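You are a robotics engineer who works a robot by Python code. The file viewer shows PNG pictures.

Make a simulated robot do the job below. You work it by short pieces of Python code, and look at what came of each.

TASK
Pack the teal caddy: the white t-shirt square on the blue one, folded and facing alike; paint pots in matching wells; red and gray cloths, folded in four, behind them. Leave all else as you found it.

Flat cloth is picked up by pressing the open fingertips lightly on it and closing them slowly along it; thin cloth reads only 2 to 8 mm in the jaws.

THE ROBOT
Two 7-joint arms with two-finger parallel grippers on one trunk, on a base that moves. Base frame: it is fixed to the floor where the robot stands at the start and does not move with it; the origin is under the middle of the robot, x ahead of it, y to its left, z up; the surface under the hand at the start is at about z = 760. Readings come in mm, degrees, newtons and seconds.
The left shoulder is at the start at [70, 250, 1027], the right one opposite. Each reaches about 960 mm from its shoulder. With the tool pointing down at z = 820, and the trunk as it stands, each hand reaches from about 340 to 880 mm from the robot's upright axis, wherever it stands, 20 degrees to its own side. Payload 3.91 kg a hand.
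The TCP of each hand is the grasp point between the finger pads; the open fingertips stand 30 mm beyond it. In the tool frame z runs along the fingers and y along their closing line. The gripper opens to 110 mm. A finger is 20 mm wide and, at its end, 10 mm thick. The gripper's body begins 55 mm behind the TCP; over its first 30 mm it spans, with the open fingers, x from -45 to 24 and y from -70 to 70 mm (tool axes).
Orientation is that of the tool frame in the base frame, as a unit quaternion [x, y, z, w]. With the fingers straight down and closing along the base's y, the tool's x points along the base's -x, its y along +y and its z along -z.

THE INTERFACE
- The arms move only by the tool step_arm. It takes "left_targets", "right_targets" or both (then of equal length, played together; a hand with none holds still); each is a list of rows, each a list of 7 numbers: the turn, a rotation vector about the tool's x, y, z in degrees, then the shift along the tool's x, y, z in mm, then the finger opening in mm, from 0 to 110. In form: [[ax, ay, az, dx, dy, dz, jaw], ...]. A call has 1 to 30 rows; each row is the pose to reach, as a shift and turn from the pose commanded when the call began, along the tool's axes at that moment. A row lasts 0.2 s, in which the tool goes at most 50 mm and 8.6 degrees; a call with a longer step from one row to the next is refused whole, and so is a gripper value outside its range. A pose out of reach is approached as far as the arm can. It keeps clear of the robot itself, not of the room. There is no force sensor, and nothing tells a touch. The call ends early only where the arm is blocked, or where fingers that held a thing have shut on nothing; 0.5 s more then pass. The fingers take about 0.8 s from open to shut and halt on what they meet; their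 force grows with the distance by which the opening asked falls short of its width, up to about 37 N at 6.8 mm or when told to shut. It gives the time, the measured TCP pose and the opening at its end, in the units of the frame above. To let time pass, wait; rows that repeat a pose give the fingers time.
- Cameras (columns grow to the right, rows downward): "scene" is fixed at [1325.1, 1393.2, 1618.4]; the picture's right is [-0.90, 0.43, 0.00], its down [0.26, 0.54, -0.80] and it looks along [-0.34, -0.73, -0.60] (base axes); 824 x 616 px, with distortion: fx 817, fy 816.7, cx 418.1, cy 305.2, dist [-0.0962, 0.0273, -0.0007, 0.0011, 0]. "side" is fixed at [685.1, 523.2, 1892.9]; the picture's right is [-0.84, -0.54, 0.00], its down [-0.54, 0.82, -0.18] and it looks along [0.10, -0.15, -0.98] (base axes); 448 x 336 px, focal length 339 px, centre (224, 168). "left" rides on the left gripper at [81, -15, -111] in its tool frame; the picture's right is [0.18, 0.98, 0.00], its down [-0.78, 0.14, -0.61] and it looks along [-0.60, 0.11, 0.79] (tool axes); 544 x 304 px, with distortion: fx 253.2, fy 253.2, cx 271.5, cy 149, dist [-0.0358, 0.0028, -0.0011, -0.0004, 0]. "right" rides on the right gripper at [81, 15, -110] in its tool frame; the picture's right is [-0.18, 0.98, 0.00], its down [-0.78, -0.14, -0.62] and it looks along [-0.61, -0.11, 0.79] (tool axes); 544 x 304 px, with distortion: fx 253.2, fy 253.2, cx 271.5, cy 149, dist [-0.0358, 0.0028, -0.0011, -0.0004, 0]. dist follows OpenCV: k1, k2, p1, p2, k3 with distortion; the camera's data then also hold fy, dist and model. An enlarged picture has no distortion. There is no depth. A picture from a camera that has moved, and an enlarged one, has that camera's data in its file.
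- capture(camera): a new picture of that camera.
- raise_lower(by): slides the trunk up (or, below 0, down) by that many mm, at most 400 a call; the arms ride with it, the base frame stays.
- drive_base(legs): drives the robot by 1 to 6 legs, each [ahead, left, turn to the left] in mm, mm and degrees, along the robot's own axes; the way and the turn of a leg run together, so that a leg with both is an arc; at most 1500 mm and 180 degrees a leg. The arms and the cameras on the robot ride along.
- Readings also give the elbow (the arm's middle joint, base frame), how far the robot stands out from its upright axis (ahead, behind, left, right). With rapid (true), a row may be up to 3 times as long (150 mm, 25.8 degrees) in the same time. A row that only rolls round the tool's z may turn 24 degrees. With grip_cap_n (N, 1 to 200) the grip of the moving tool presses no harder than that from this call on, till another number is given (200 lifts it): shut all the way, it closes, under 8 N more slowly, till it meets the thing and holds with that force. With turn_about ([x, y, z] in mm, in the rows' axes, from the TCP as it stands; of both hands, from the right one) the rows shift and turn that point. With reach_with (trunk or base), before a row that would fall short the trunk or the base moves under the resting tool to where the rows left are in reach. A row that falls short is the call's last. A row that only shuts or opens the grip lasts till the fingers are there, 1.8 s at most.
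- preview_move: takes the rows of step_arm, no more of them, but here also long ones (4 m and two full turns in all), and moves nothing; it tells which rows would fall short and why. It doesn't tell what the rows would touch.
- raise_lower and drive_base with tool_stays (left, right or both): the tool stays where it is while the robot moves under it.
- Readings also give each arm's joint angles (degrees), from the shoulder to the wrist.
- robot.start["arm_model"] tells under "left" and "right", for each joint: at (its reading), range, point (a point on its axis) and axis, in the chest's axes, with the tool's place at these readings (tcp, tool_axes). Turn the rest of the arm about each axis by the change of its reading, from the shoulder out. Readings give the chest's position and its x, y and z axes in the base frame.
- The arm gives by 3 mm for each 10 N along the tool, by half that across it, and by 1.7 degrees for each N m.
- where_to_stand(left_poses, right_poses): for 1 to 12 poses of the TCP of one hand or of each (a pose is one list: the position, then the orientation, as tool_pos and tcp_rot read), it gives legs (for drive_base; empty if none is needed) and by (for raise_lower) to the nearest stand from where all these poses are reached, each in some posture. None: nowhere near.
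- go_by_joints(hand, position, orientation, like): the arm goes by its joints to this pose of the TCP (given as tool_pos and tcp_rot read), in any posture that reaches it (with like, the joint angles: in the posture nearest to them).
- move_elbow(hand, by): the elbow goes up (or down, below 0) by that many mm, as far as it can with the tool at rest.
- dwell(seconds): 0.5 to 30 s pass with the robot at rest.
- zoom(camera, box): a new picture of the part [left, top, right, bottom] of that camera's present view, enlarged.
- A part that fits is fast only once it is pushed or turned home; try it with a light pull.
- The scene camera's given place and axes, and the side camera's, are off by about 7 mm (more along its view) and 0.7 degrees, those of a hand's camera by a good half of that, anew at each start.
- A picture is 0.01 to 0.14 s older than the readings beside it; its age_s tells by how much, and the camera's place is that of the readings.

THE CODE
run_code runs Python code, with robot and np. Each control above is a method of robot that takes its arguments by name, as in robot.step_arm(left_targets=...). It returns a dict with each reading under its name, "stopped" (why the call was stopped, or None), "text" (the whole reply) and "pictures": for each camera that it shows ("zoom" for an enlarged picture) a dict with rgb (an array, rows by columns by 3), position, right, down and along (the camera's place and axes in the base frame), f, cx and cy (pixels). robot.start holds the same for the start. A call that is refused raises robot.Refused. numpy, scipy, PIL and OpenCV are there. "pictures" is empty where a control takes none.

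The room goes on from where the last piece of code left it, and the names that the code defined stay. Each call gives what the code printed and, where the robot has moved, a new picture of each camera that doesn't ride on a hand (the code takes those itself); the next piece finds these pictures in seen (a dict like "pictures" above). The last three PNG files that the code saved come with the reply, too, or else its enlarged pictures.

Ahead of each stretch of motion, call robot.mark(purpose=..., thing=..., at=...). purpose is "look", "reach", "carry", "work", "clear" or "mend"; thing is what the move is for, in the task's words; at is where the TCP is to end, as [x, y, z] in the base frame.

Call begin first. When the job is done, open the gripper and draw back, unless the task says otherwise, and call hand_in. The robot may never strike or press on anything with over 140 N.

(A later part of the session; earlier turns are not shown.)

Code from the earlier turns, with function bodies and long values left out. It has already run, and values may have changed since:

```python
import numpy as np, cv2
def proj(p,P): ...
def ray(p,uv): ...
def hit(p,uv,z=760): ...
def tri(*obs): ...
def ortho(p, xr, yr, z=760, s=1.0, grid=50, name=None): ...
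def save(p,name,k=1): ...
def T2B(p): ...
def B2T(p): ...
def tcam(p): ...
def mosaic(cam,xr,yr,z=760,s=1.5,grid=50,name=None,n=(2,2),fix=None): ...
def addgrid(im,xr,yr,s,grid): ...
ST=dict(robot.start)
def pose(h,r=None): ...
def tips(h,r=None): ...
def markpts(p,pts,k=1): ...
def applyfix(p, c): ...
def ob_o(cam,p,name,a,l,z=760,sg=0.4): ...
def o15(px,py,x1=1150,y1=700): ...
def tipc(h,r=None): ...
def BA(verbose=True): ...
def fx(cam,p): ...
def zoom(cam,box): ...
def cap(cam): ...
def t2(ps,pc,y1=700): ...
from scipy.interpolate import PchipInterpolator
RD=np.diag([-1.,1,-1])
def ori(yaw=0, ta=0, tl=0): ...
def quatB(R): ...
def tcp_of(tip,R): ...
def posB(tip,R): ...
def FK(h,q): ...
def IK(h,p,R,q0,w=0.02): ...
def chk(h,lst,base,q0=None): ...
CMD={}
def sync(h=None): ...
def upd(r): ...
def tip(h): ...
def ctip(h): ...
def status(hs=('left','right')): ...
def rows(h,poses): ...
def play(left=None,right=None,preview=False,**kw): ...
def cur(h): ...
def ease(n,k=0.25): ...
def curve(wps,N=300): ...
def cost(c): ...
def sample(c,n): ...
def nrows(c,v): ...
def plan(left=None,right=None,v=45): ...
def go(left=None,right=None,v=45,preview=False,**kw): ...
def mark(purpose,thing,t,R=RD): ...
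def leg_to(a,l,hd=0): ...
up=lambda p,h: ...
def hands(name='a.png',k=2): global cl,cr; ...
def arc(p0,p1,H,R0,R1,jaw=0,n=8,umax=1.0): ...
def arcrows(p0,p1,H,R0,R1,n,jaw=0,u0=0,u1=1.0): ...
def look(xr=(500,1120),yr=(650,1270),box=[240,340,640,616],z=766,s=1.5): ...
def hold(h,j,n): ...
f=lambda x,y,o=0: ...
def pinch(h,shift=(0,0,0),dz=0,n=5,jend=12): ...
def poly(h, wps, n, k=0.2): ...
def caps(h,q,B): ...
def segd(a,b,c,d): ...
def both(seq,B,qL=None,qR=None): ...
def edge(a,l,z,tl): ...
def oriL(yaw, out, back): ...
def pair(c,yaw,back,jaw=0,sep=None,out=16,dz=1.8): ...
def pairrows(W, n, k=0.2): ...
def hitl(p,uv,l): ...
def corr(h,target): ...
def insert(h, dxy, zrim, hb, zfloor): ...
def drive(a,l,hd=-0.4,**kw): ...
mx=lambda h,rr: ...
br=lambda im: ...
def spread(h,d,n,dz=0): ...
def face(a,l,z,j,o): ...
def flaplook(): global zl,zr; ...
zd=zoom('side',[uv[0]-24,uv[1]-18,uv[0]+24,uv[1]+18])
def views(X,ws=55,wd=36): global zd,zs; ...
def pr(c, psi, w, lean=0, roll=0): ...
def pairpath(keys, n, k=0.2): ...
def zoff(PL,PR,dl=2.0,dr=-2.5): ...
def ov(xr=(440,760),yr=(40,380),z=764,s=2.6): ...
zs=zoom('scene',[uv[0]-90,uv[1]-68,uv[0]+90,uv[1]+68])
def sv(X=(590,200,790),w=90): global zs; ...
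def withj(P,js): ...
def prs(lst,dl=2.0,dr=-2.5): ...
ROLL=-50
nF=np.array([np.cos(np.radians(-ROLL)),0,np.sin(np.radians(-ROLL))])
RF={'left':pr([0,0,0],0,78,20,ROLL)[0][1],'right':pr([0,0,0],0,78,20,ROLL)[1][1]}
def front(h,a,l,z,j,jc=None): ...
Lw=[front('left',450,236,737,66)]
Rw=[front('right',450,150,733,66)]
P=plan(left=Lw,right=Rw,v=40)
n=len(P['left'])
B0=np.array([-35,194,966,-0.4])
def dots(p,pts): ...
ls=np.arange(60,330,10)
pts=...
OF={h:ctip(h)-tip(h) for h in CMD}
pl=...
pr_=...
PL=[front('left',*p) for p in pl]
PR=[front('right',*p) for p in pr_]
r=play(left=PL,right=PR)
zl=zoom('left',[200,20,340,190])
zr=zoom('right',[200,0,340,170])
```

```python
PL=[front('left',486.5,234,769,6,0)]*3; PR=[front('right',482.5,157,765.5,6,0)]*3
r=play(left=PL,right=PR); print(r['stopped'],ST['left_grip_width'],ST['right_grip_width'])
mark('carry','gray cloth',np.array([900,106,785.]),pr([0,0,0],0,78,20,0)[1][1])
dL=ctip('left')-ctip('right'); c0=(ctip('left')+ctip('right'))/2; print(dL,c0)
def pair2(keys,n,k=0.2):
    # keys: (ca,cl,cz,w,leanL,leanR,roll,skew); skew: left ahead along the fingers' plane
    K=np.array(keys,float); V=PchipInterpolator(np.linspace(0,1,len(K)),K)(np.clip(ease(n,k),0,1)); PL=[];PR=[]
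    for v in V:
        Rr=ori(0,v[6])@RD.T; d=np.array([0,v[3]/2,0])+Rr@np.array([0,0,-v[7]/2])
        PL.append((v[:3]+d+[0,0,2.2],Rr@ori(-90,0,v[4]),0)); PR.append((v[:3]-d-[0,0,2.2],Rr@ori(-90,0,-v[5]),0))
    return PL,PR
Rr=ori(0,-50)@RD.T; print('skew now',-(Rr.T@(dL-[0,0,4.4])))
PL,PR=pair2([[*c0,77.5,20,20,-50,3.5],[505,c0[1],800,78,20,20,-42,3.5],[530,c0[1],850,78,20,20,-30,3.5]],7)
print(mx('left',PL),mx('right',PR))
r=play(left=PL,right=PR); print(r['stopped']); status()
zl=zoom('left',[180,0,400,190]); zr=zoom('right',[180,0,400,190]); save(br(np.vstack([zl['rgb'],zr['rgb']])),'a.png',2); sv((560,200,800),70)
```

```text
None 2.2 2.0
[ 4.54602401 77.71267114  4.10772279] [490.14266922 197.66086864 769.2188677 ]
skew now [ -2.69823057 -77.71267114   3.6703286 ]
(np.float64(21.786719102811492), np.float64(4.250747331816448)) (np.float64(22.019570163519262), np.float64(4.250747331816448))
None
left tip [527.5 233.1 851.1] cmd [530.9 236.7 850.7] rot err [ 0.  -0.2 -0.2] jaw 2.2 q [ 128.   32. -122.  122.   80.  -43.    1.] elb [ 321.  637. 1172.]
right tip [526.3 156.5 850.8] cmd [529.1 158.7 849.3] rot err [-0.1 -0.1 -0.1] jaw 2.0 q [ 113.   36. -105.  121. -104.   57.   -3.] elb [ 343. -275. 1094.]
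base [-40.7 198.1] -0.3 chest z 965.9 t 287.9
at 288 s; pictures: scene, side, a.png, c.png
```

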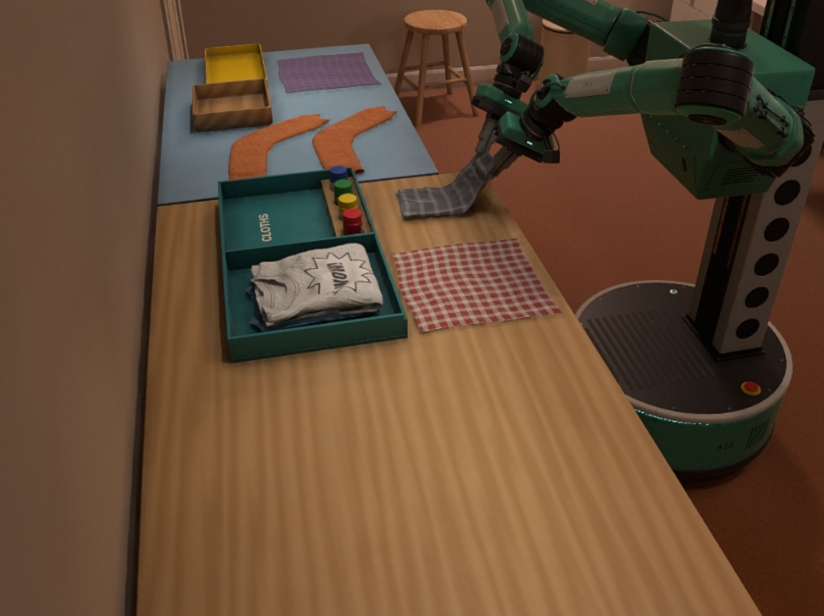

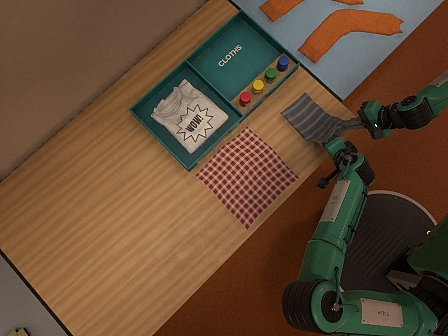

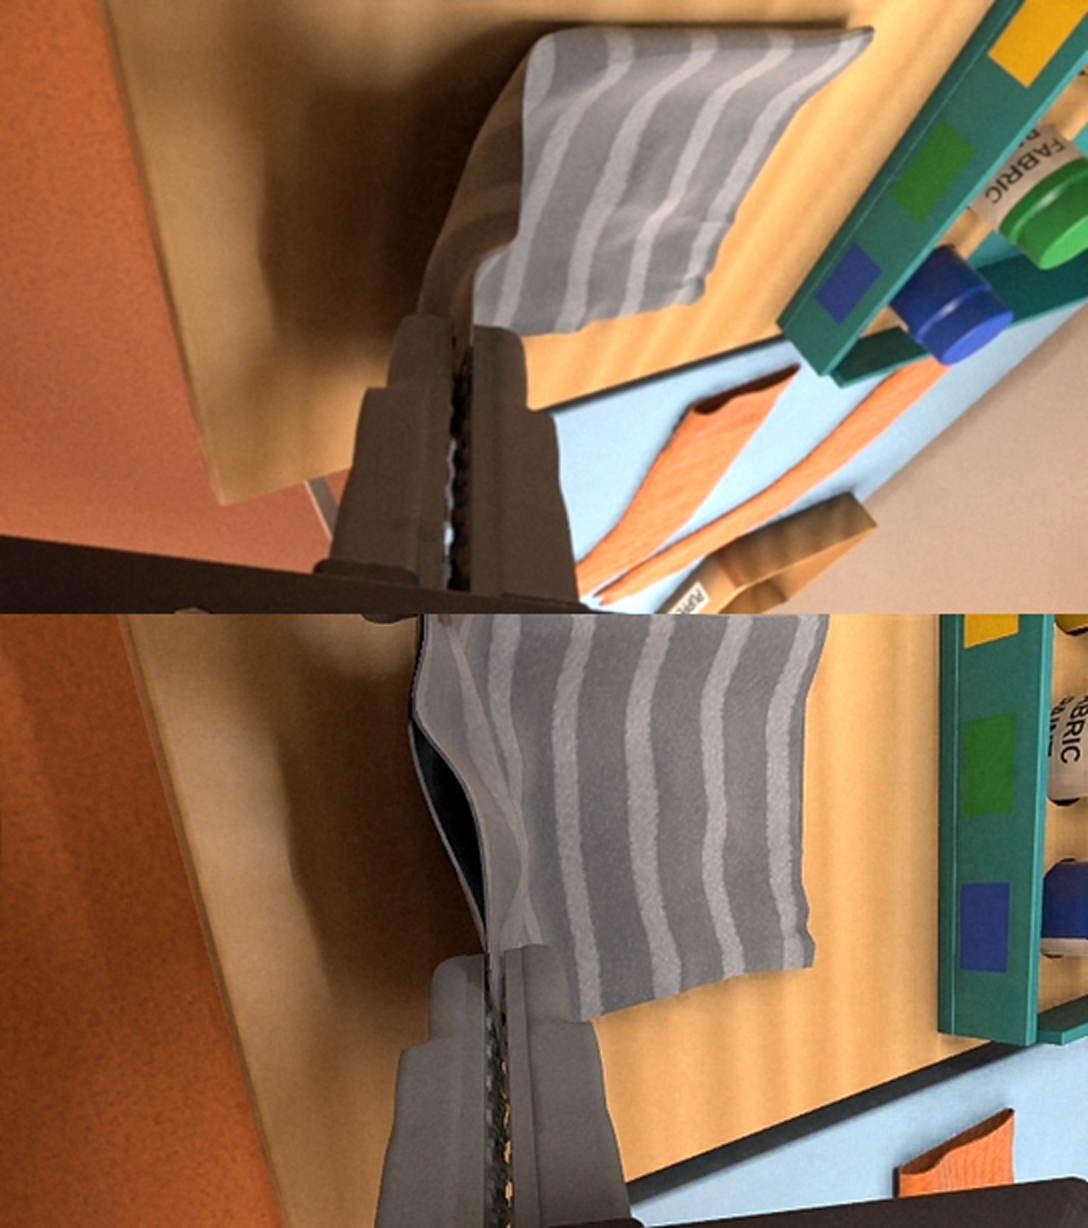

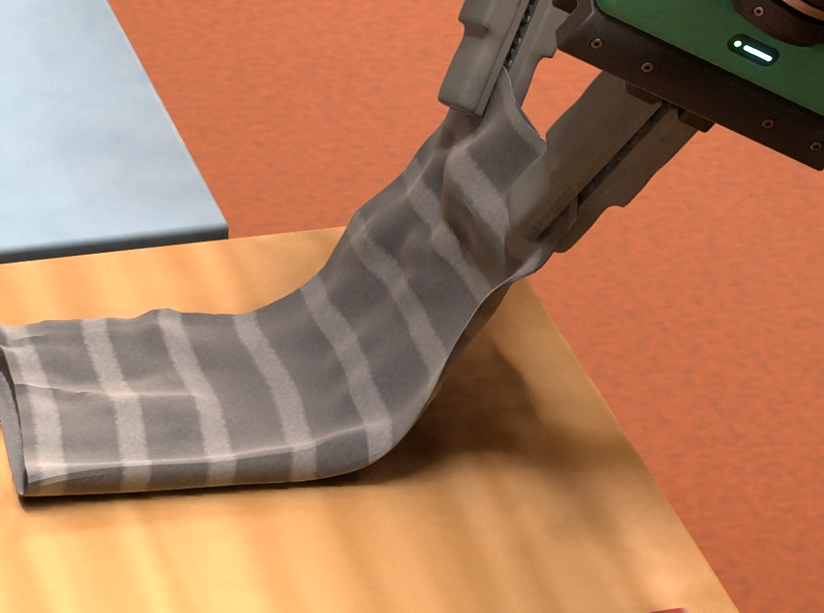

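```python
K0=[530,c0[1],850,78,20,20,-30,3.5]
PL,PR=pair2([K0,[575,194,930,80,20,19,-14,3],[605,186,1010,81,22,18,-3,2.5],[600,176,1088,81,23,17,0,2.5]],12)
print(mx('left',PL),mx('right',PR))
both([((PL[i][0],PL[i][1]),(PR[i][0],PR[i][1])) for i in (3,7,11)],np.array([-40,198,966,-0.3]))
r=play(left=PL,right=PR); print(r['stopped']); status()
views([600,176,980],ws=110,wd=70); hands()
```

```text
(np.float64(28.73042295436082), np.float64(4.74232763568023)) (np.float64(28.91630399177711), np.float64(4.751316454019957))
[572. 234. 924.] [ 118.   31. -104.   99.  109.  -63.  -27.] 0.0 [111.  32. -94.  98. -77.  71. -25.] 0.0 clear 37 (4, 5)
[ 605.  226. 1018.] [116.  23. -94.  74. 123. -83. -37.] 0.0 [116.  23. -93.  74. -60.  88. -37.] 0.0 clear 29 (4, 5)
[ 600.  216. 1089.] [120.  19. -91.  64. 127. -92. -38.] 0.0 [124.  19. -99.  64. -50.  94. -42.] 0.0 clear 30 (4, 5)
None
left tip [ 596.5  213.5 1089.5] cmd [ 600.   216.5 1089. ] rot err [-0.1  0.2 -0.1] jaw 2.2 q [ 127.   20. -102.   68.  137.  -86.  -40.] elb [ 344.  558. 1196.]
right tip [ 596.3  133.6 1087.9] cmd [ 600.   135.5 1087. ] rot err [ 0.3 -0.2  0.1] jaw 2.0 q [122.  21. -93.  68. -54.  96. -38.] elb [ 353. -185. 1170.]
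base [-40.7 198.1] -0.3 chest z 966.4 t 290.7
at 292 s; pictures: scene, side, c.png, b.png, a.png
```

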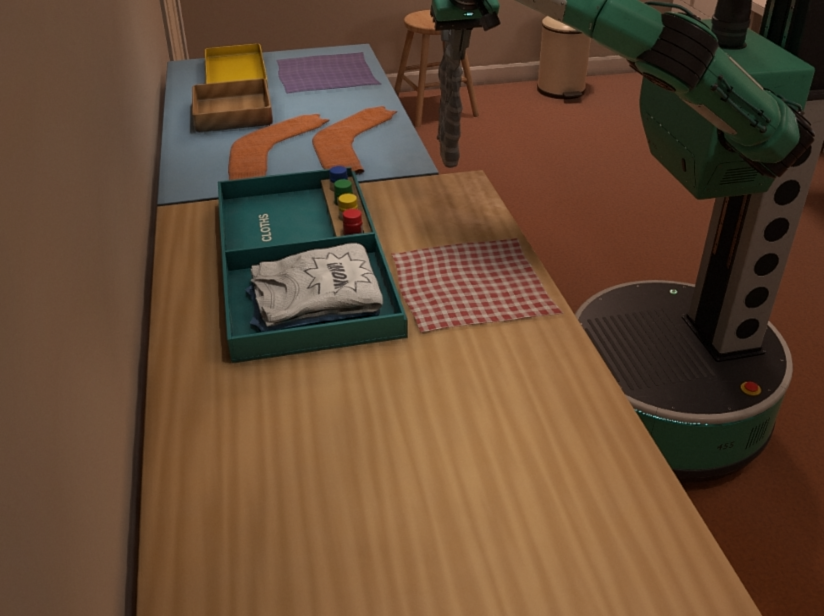

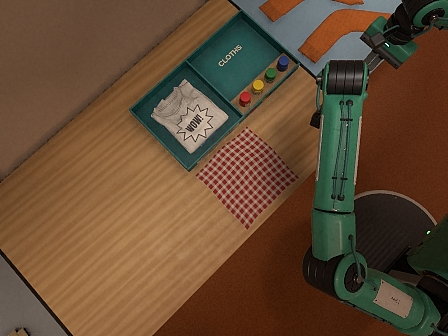

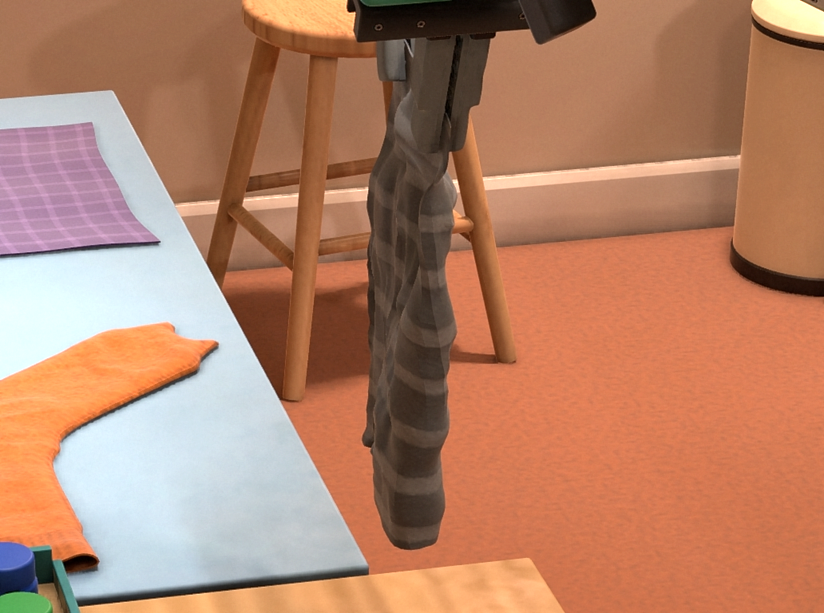

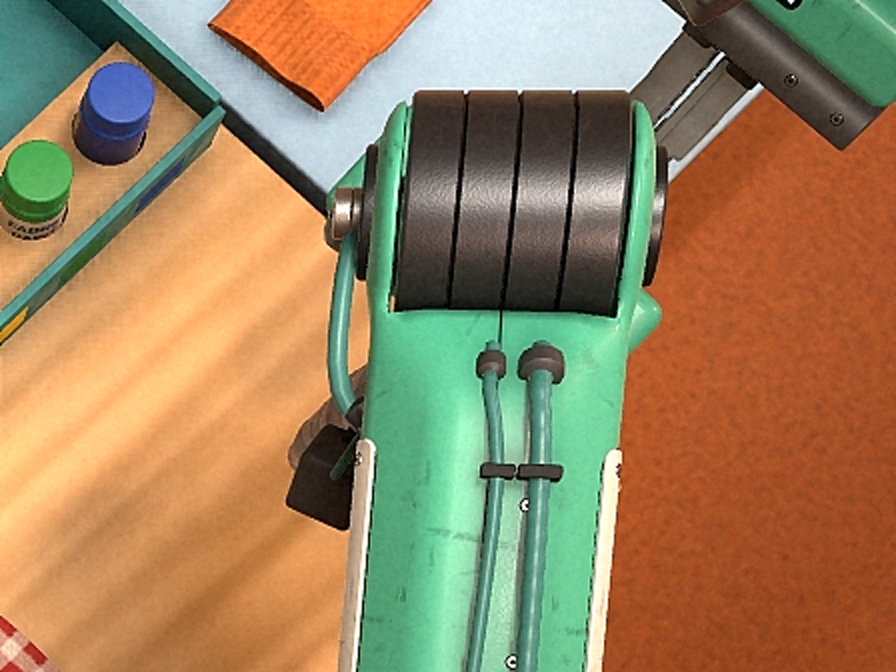

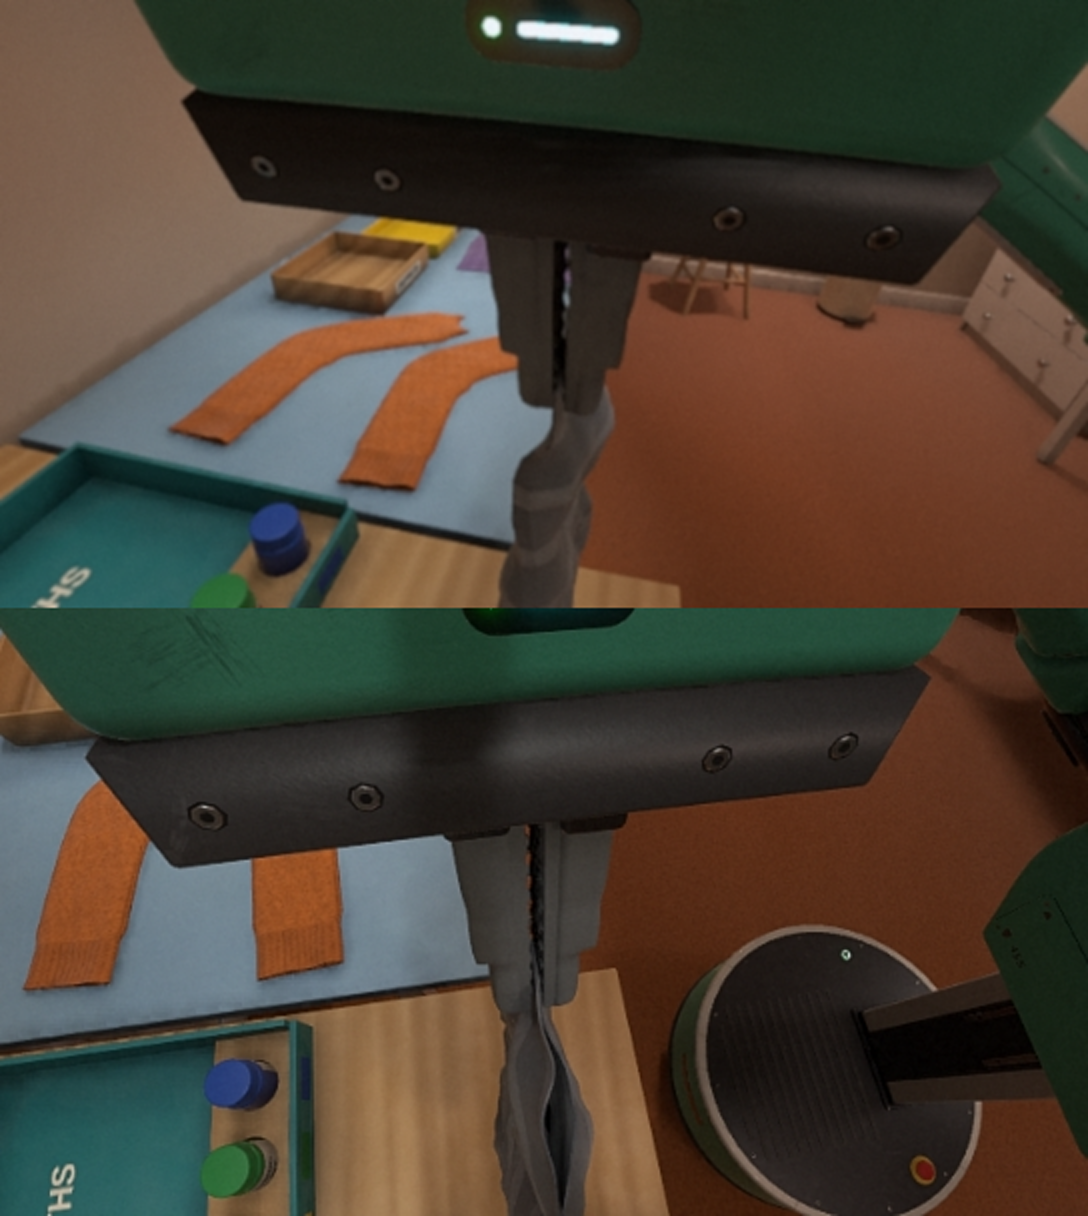

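```python
print([hit(zs,(412,548),z).round() for z in (845,855,865)],[hit(zs,(370,445),z).round() for z in (850,860,870)])
mark('carry','gray cloth',np.array([888,108,1087.]),CMD['right'][1])
r=drive(248,172,-0.3); print(r['stopped']); status()
views([885,150,950],ws=110,wd=70); hands()
```

```text
[array([600., 188., 845.]), array([606., 207., 855.]), array([611., 226., 865.])] [array([594.,  64., 850.]), array([599.,  85., 860.]), array([604., 106., 870.])]
None
left tip [ 883.6  185.8 1090.7] cmd [ 887.1  188.8 1090.1] rot err [0. 0. 0.] jaw 2.2 q [ 128.   20. -102.   69.  137.  -86.  -40.] elb [ 633.  532. 1197.]
right tip [ 883.8  105.3 1089.7] cmd [ 887.5  107.2 1088.9] rot err [0. 0. 0.] jaw 2.0 q [122.  21. -93.  68. -54.  96. -38.] elb [ 642. -213. 1170.]
base [255.1 166.7] -0.6 chest z 966.3 t 293.9
at 295 s; pictures: scene, side, c.png, b.png, a.png
```

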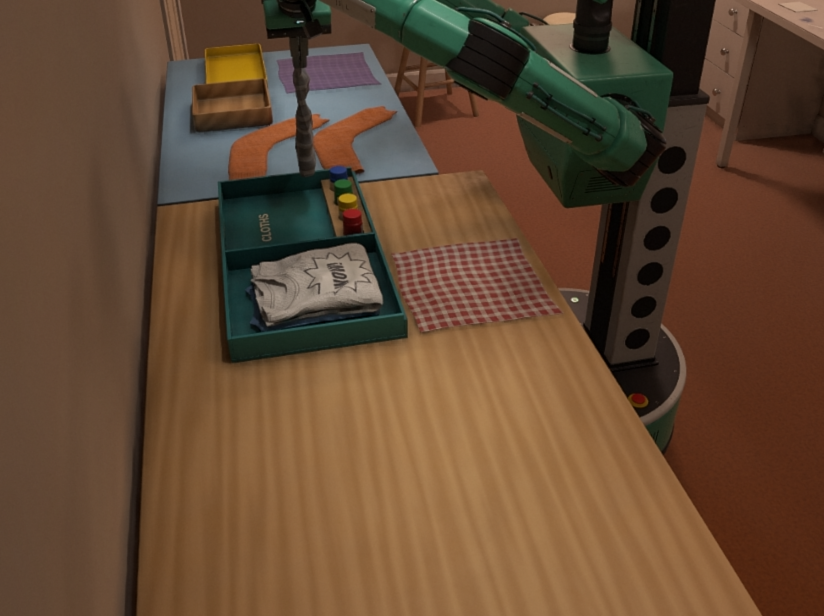

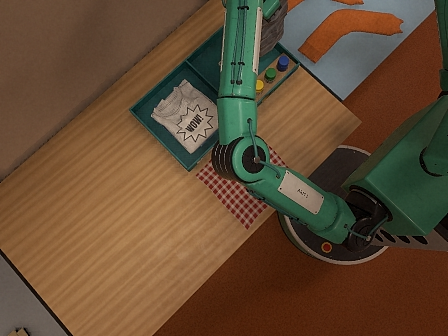

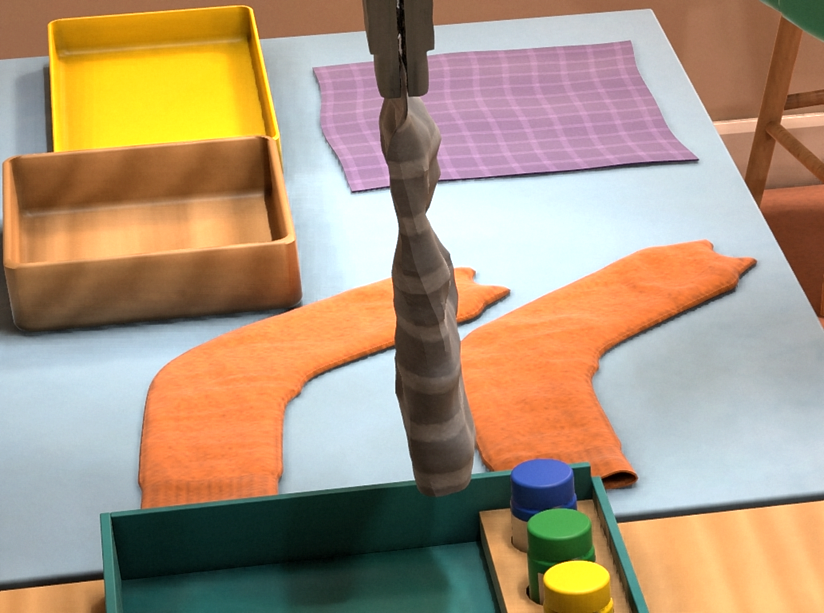

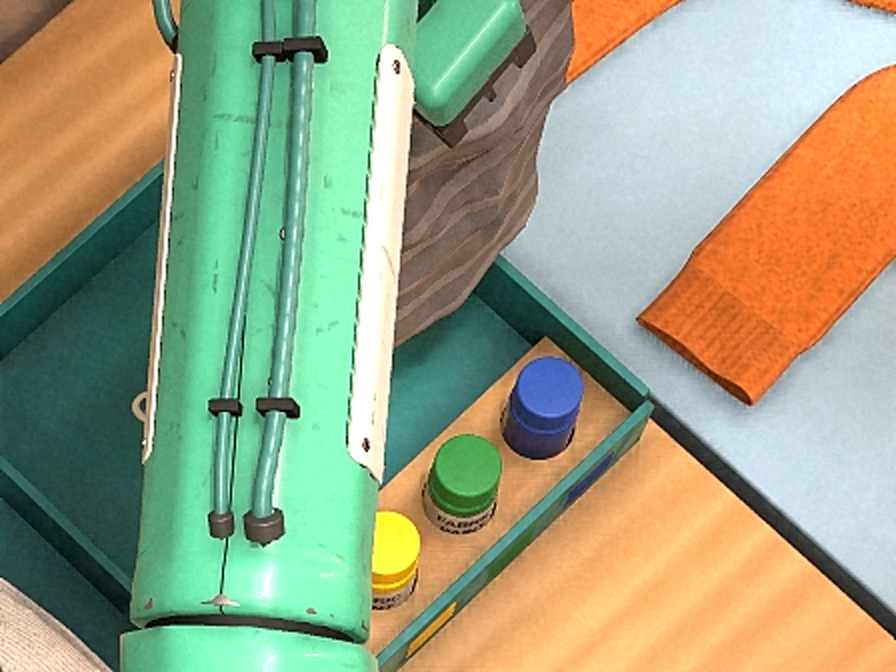

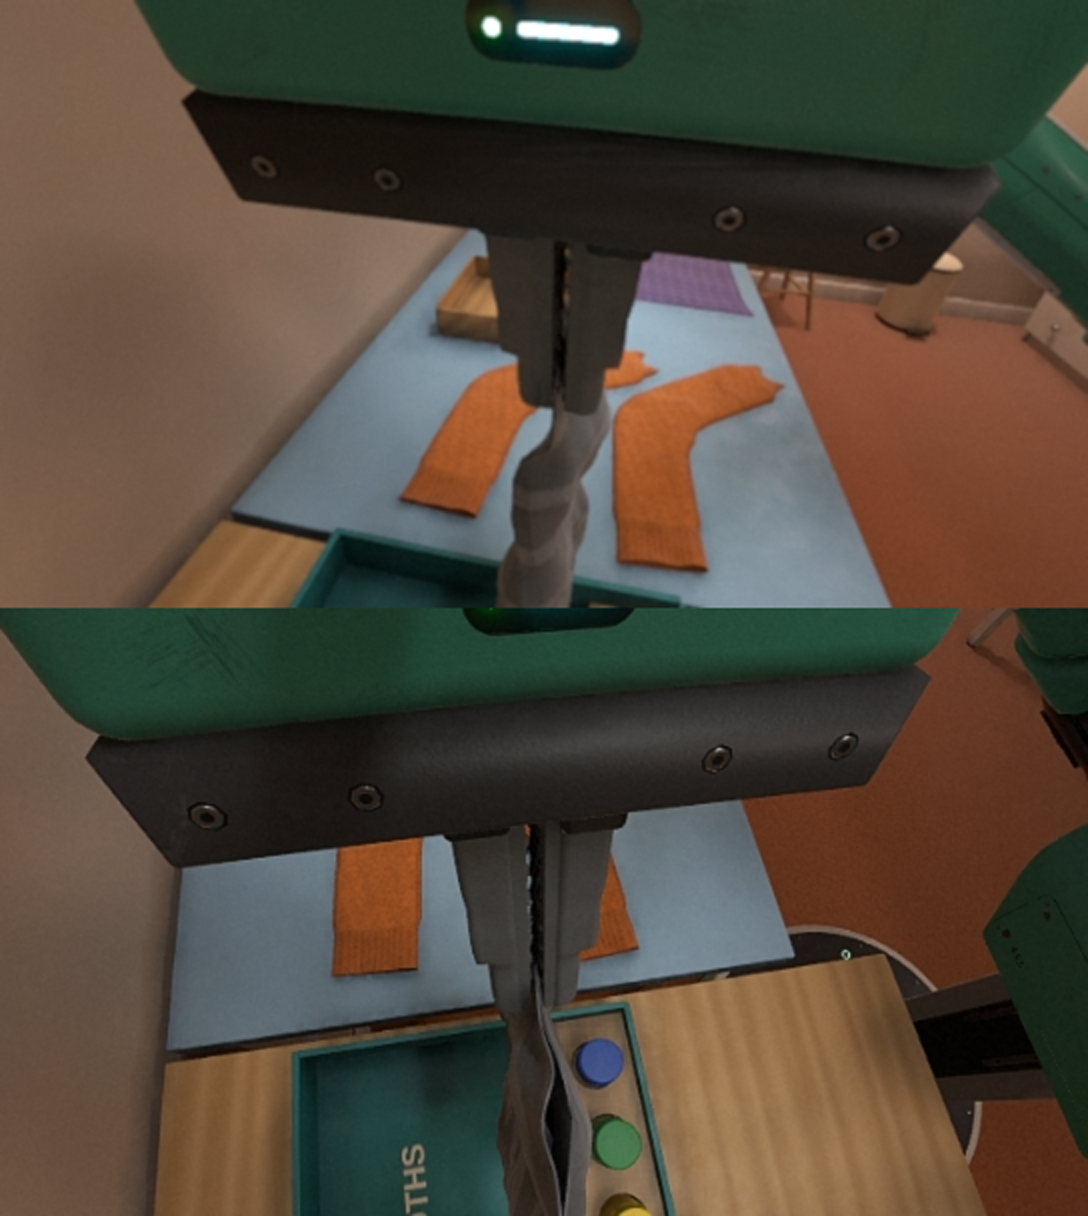

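```python
for u in ((524,230),(490,275),(455,312),(400,343),(537,180),(565,85)):
    print(u,[hit(zd,np.array(u)/2,z).round() for z in (850,860,880,920,960)])
print('scene fold bottom',[hit(zs,(443,494),z).round() for z in (845,855,860,865)])
cr=cap('right'); zr=zoom('right',[200,0,360,120]); save(br(zr['rgb']),'a.png',2)
save(br(ortho(cr,(760,1100),(40,260),z=811,s=2.5,grid=20)),'b.png')
```

```text
(524, 230) [array([889.,  74., 850.]), array([886.,  80., 860.]), array([880.,  91., 880.]), array([867., 113., 920.]), array([854., 135., 960.])]
(490, 275) [array([884., 105., 850.]), array([881., 111., 860.]), array([874., 121., 880.]), array([862., 142., 920.]), array([849., 163., 960.])]
(455, 312) [array([882., 134., 850.]), array([879., 139., 860.]), array([873., 149., 880.]), array([860., 169., 920.]), array([848., 189., 960.])]
(400, 343) [array([890., 167., 850.]), array([887., 171., 860.]), array([880., 181., 880.]), array([868., 199., 920.]), array([855., 218., 960.])]
(537, 180) [array([904.,  48., 850.]), array([901.,  54., 860.]), array([894.,  66., 880.]), array([881.,  89., 920.]), array([868., 112., 960.])]
(565, 85) [array([932.,  -3., 850.]), array([929.,   4., 860.]), array([922.,  16., 880.]), array([907.,  41., 920.]), array([893.,  67., 960.])]
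scene fold bottom [array([882., 158., 845.]), array([883., 178., 855.]), array([884., 187., 860.]), array([885., 197., 865.])]
at 296 s; pictures: a.png, b.png
```

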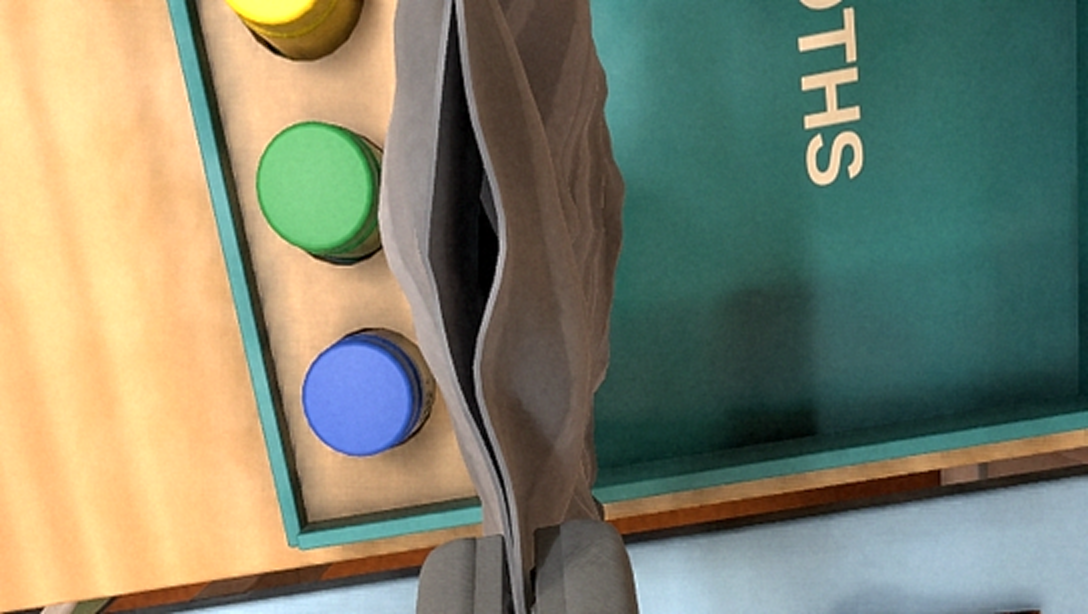

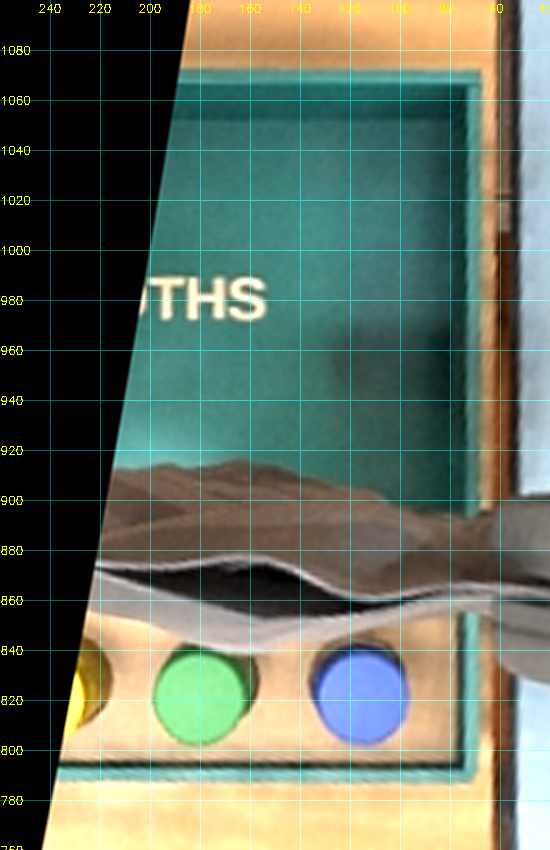

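```python
c0=(ctip('left')+ctip('right'))/2; print(c0)
K=[[*c0,81,23,17,0,2.5],[885,158,1046,81,23,17,0,1],[896,160,1007,81,23,17,0,1],[930,159,974,81,23,17,2,1],[967,158,937,81,23,17,4,1],[1003,157,901,81,23,17,5,1],[1036,156,867,81,23,17,4,1]]
PL,PR=pair2(K,14,0.15); print(mx('left',PL),mx('right',PR))
B0=np.array([255,167,966,-0.6])
both([((PL[i][0],PL[i][1]),(PR[i][0],PR[i][1])) for i in (3,7,11,13)],B0)
mark('work','gray cloth',np.array([922,112,780.]),PR[-1][1])
r=play(left=PL,right=PR); print(r['stopped']); status()
sv((960,160,810),70); hands(); ov((820,1100),(40,360),z=772,s=2.8)
```

```text
[ 887.32421019  147.99731029 1089.49577495]
(np.float64(25.70735516128801), np.float64(1.1991521290261347)) (np.float64(25.73207653482508), np.float64(1.1991521290261347))
[ 889.  200. 1025.] [119.  24. -97.  75. 128. -83. -37.] 0.0 [120.  21. -98.  73. -54.  88. -38.] 0.0 clear 23 (4, 5)
[948. 199. 958.] [109.  20. -95.  64. 124. -85. -44.] 0.0 [ 113.   16. -102.   61.  -54.   87.  -46.] 0.0 clear 30 (4, 5)
[1016.  197.  889.] [101.  11. -94.  43. 121. -88. -55.] 0.0 [ 104.    7. -104.   39.  -55.   90.  -58.] 0.0 clear 33 (4, 5)
[1036.  196.  869.] [ 99.   7. -93.  36. 118. -88. -59.] 0.0 [ 102.    4. -103.   31.  -56.   90.  -63.] 0.0 clear 34 (4, 5)
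None
left tip [1034.1  193.   868. ] cmd [1036.   196.5  868.7] rot err [ 0.2  0.  -0.2] jaw 2.2 q [ 104.    8. -106.   40.  131.  -83.  -60.] elb [ 715.  451. 1058.]
right tip [1035.2  113.8  865.2] cmd [1036.   115.5  865.3] rot err [-0.1 -0.  -0. ] jaw 2.0 q [101.   7. -98.  38. -62.  90. -59.] elb [ 714. -116. 1043.]
base [255.2 166.8] -0.6 chest z 965.8 t 299.0
at 299 s; pictures: scene, side, c.png, a.png, b.png
```

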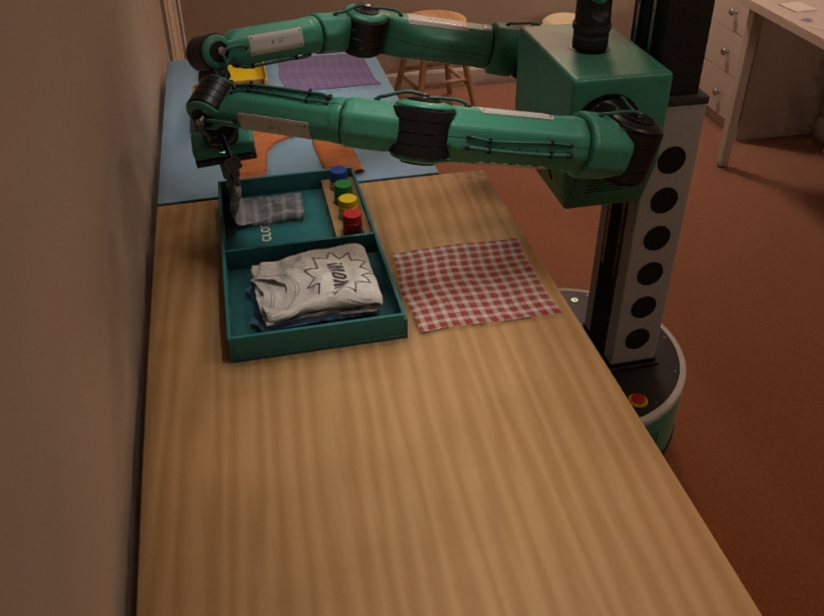

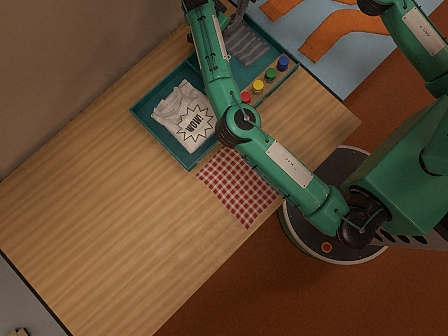

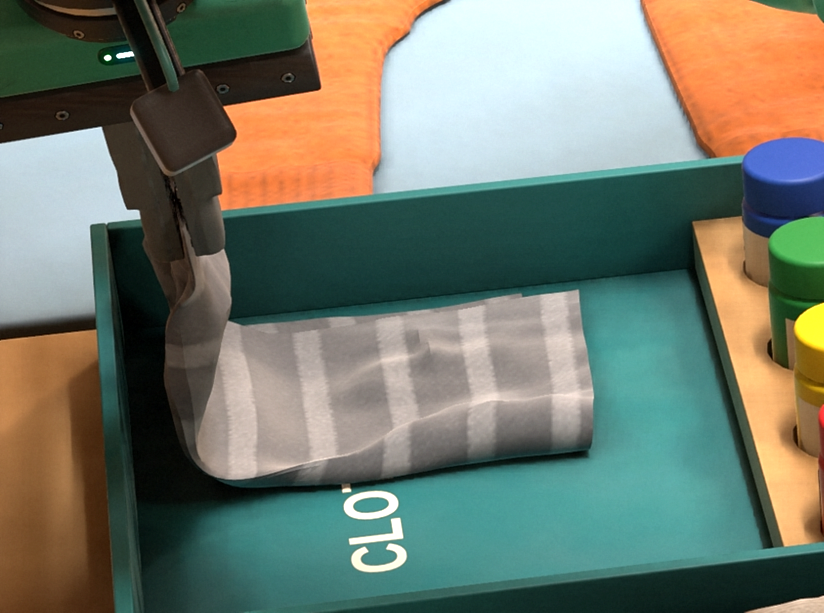

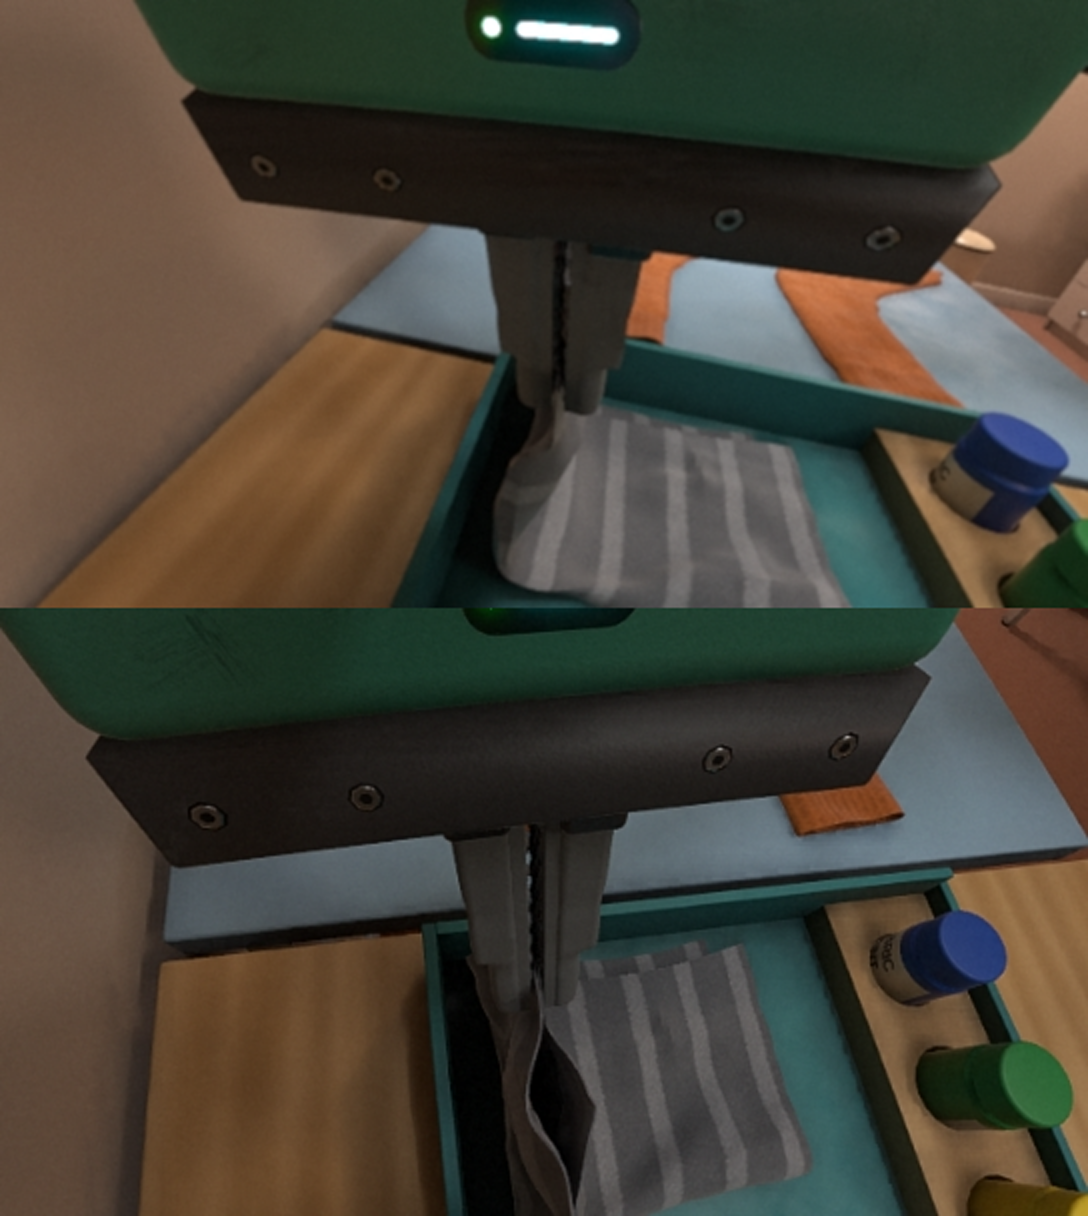

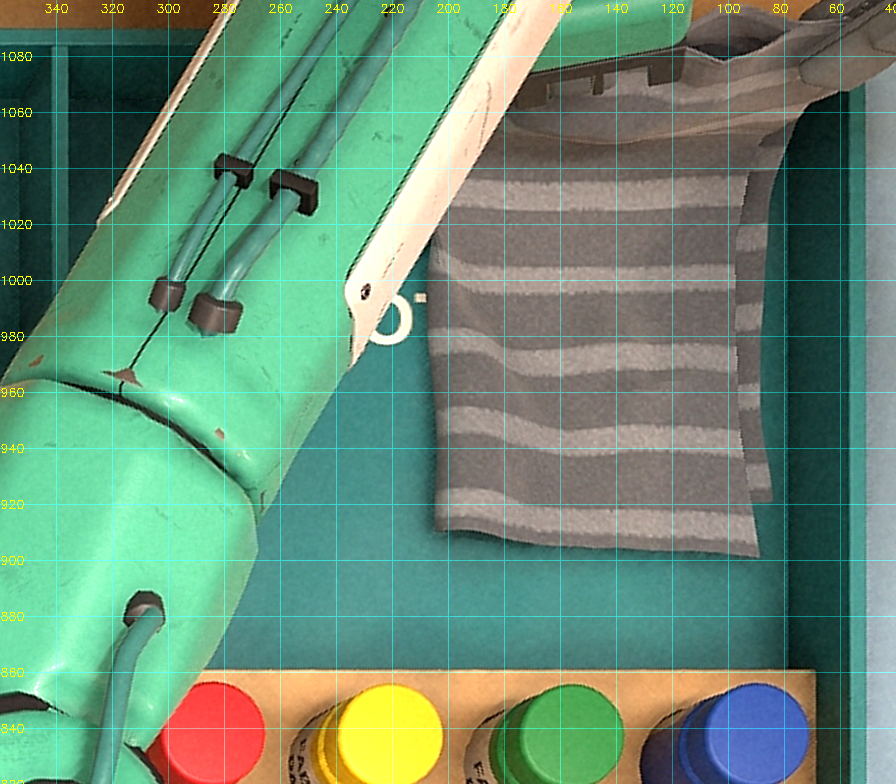

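```python
def corners(t,R):
    return np.array([t+R@[x,y,-85] for x in (-45,24) for y in (-70,70)]).round()
K=[[1036,156,867,81,23,17,4,1],[1003,154,858,81,23,17,-6,1],[966,152,828,81,23,17,-12,0],[931,150.5,783,81,23,17,-14,-1]]
PL,PR=pair2(K,9); print(mx('left',PL),mx('right',PR))
print(corners(*PL[-1][:2]),corners(*PR[-1][:2]))
E=pair2([[897,150.5,786,81,23,17,-3,-1]]*2,1); print(corners(*E[0][0][:2]),corners(*E[1][0][:2]))
r=play(left=PL,right=PR); print(r['stopped']); status()
sv((960,160,800),60); hands(); ov((820,1100),(40,360),z=776,s=2.8)
```

```text
(np.float64(22.36154760244655), np.float64(4.049560790309147)) (np.float64(22.60658504505794), np.float64(4.049560790309147))
[[840. 183. 862.]
 [976. 183. 896.]
 [846. 246. 836.]
 [982. 246. 869.]] [[847.  42. 829.]
 [983.  42. 863.]
 [842. 108. 849.]
 [978. 108. 883.]]
[[822. 183. 881.]
 [962. 183. 888.]
 [823. 246. 854.]
 [963. 246. 861.]] [[824.  42. 848.]
 [963.  42. 855.]
 [823. 108. 868.]
 [962. 108. 875.]]
None
left tip [928.4 188.8 784.8] cmd [930.9 191.  785.7] rot err [-0.1  0.4 -0.1] jaw 2.2 q [ 111.   25. -118.   91.  111.  -45.  -35.] elb [ 676.  567. 1092.]
right tip [929.2 108.2 780.5] cmd [931.1 110.  780.3] rot err [-0. -0.  0.] jaw 2.0 q [ 104.   29. -107.   92.  -81.   58.  -31.] elb [ 672. -261. 1048.]
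base [255.2 166.8] -0.6 chest z 965.8 t 301.3
at 301 s; pictures: scene, side, c.png, a.png, b.png
```

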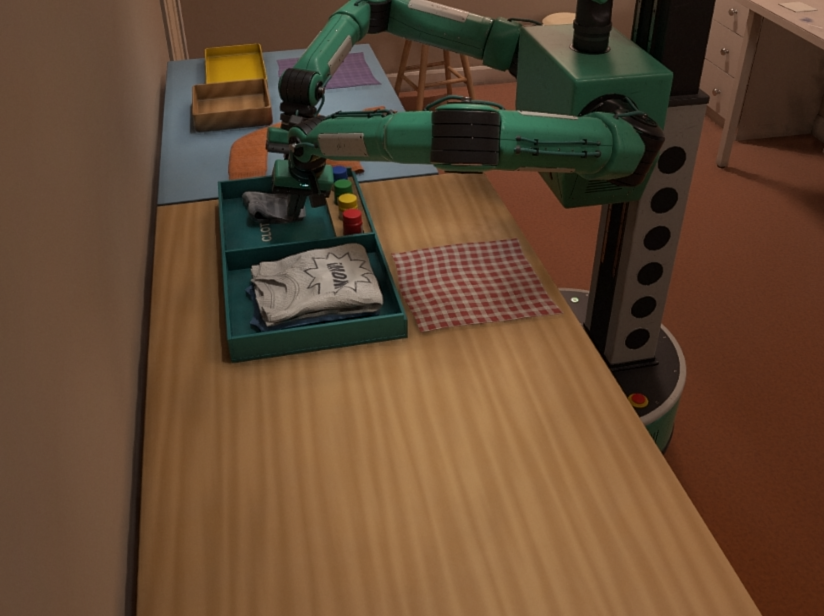

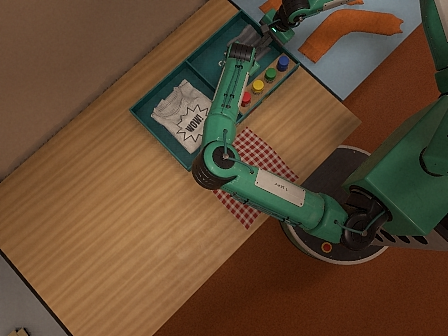

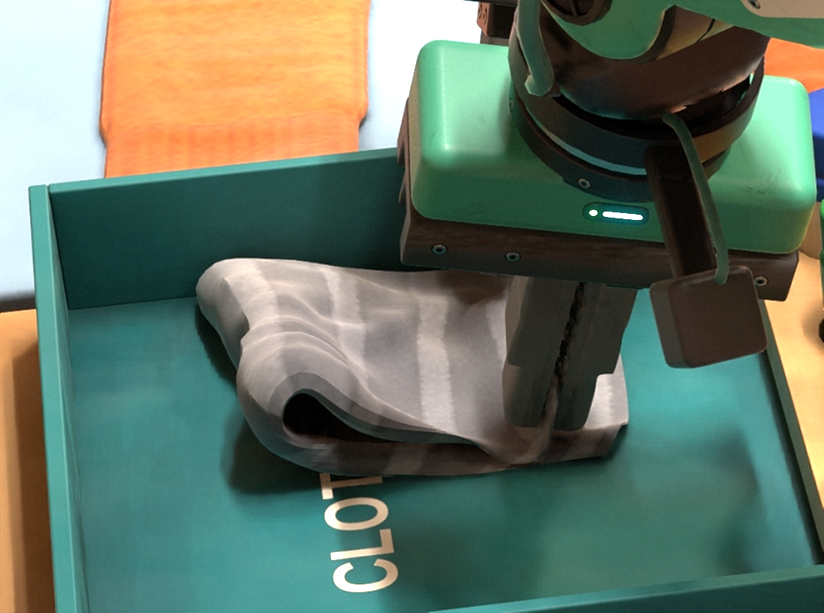

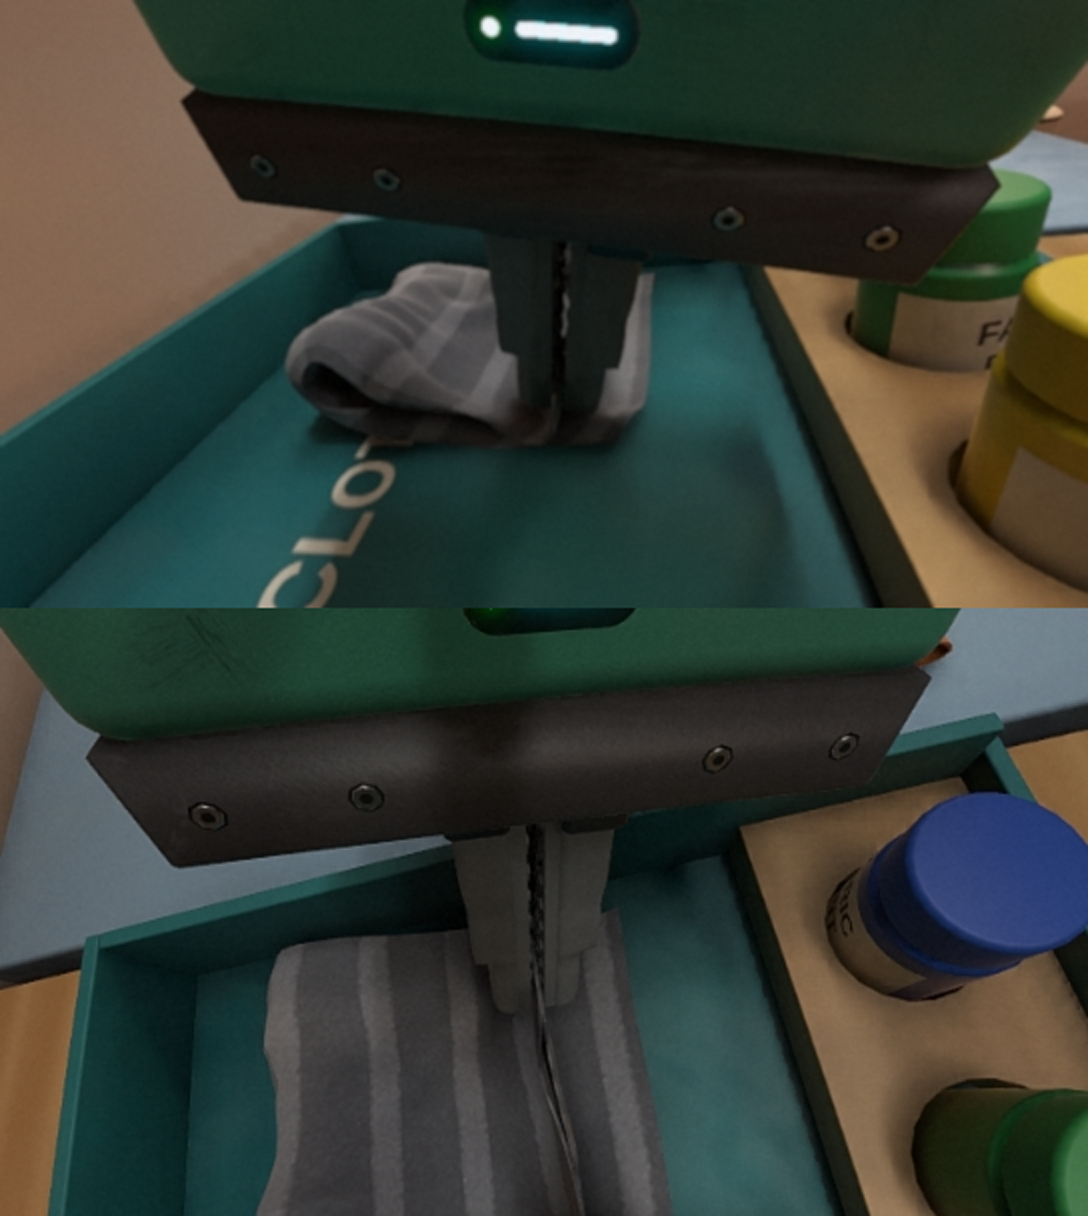

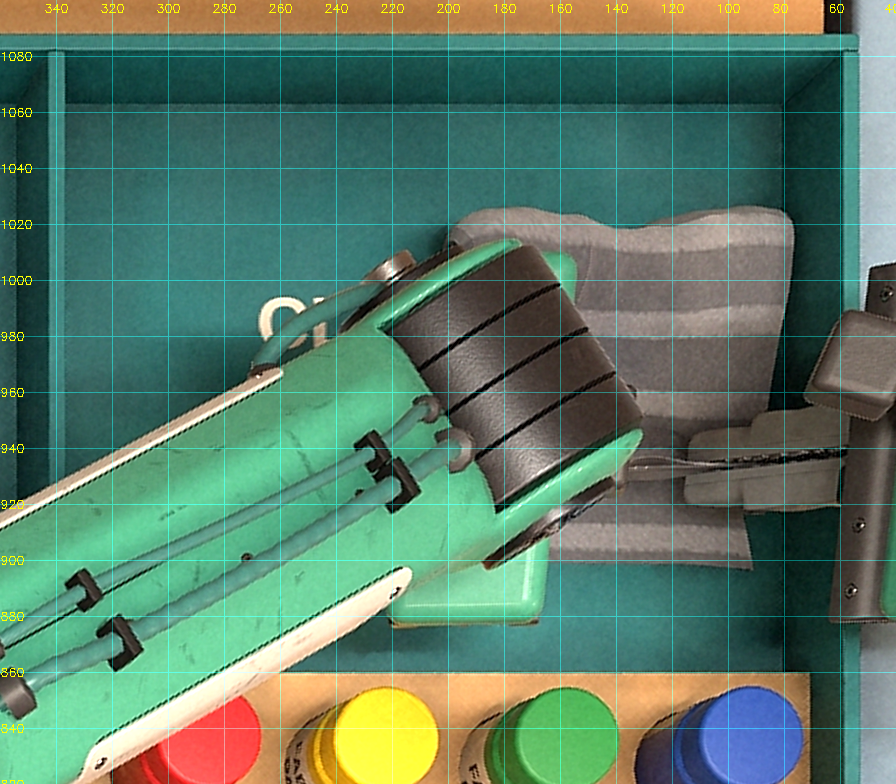

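```python
def seq2(lst):
    PL=[];PR=[]
    for k in lst:
        a,b=pair2([k[:8]]*2,1); PL.append((a[0][0],a[0][1],k[8])); PR.append((b[0][0],b[0][1],k[8]))
    return PL,PR
PL,PR=seq2([[928,150.5,785,81,22,17,-10,-1,0],[927,150.5,785,81,22,17,-9,-1,12],[920,150.5,786,81,22,17,-5,-1,24],[911,150.5,787,81,22,17,-2,-1,32],[902,150.5,787,81,22,17,0,-1,32],[896,150.5,793,81,22,17,0,-1,32],[896,151,815,82,22,17,0,-1,32],[905,152,845,84,22,17,0,-1,32]])
print(min(corners(*p[:2])[:,2].min() for p in PL))
mark('clear','gray cloth',PR[-1][0],PR[-1][1])
r=play(left=PL,right=PR); print(r['stopped']); status()
sv((960,160,800),60); hands(); ov((820,1100),(40,360),z=776,s=2.8)
```

```text
844.0
None
left tip [903.  190.9 847.2] cmd [905.  194.  847.7] rot err [ 0.   0.  -0.3] jaw 31.6 q [ 114.   24. -113.   85.  126.  -63.  -40.] elb [ 673.  562. 1109.]
right tip [902.9 108.3 841.9] cmd [905.  110.  842.3] rot err [ 0.3 -0.   0.1] jaw 32.1 q [ 107.   27. -102.   85.  -65.   73.  -36.] elb [ 673. -250. 1069.]
base [255.2 166.8] -0.6 chest z 967.1 t 303.3
at 303 s; pictures: scene, side, c.png, a.png, b.png
```

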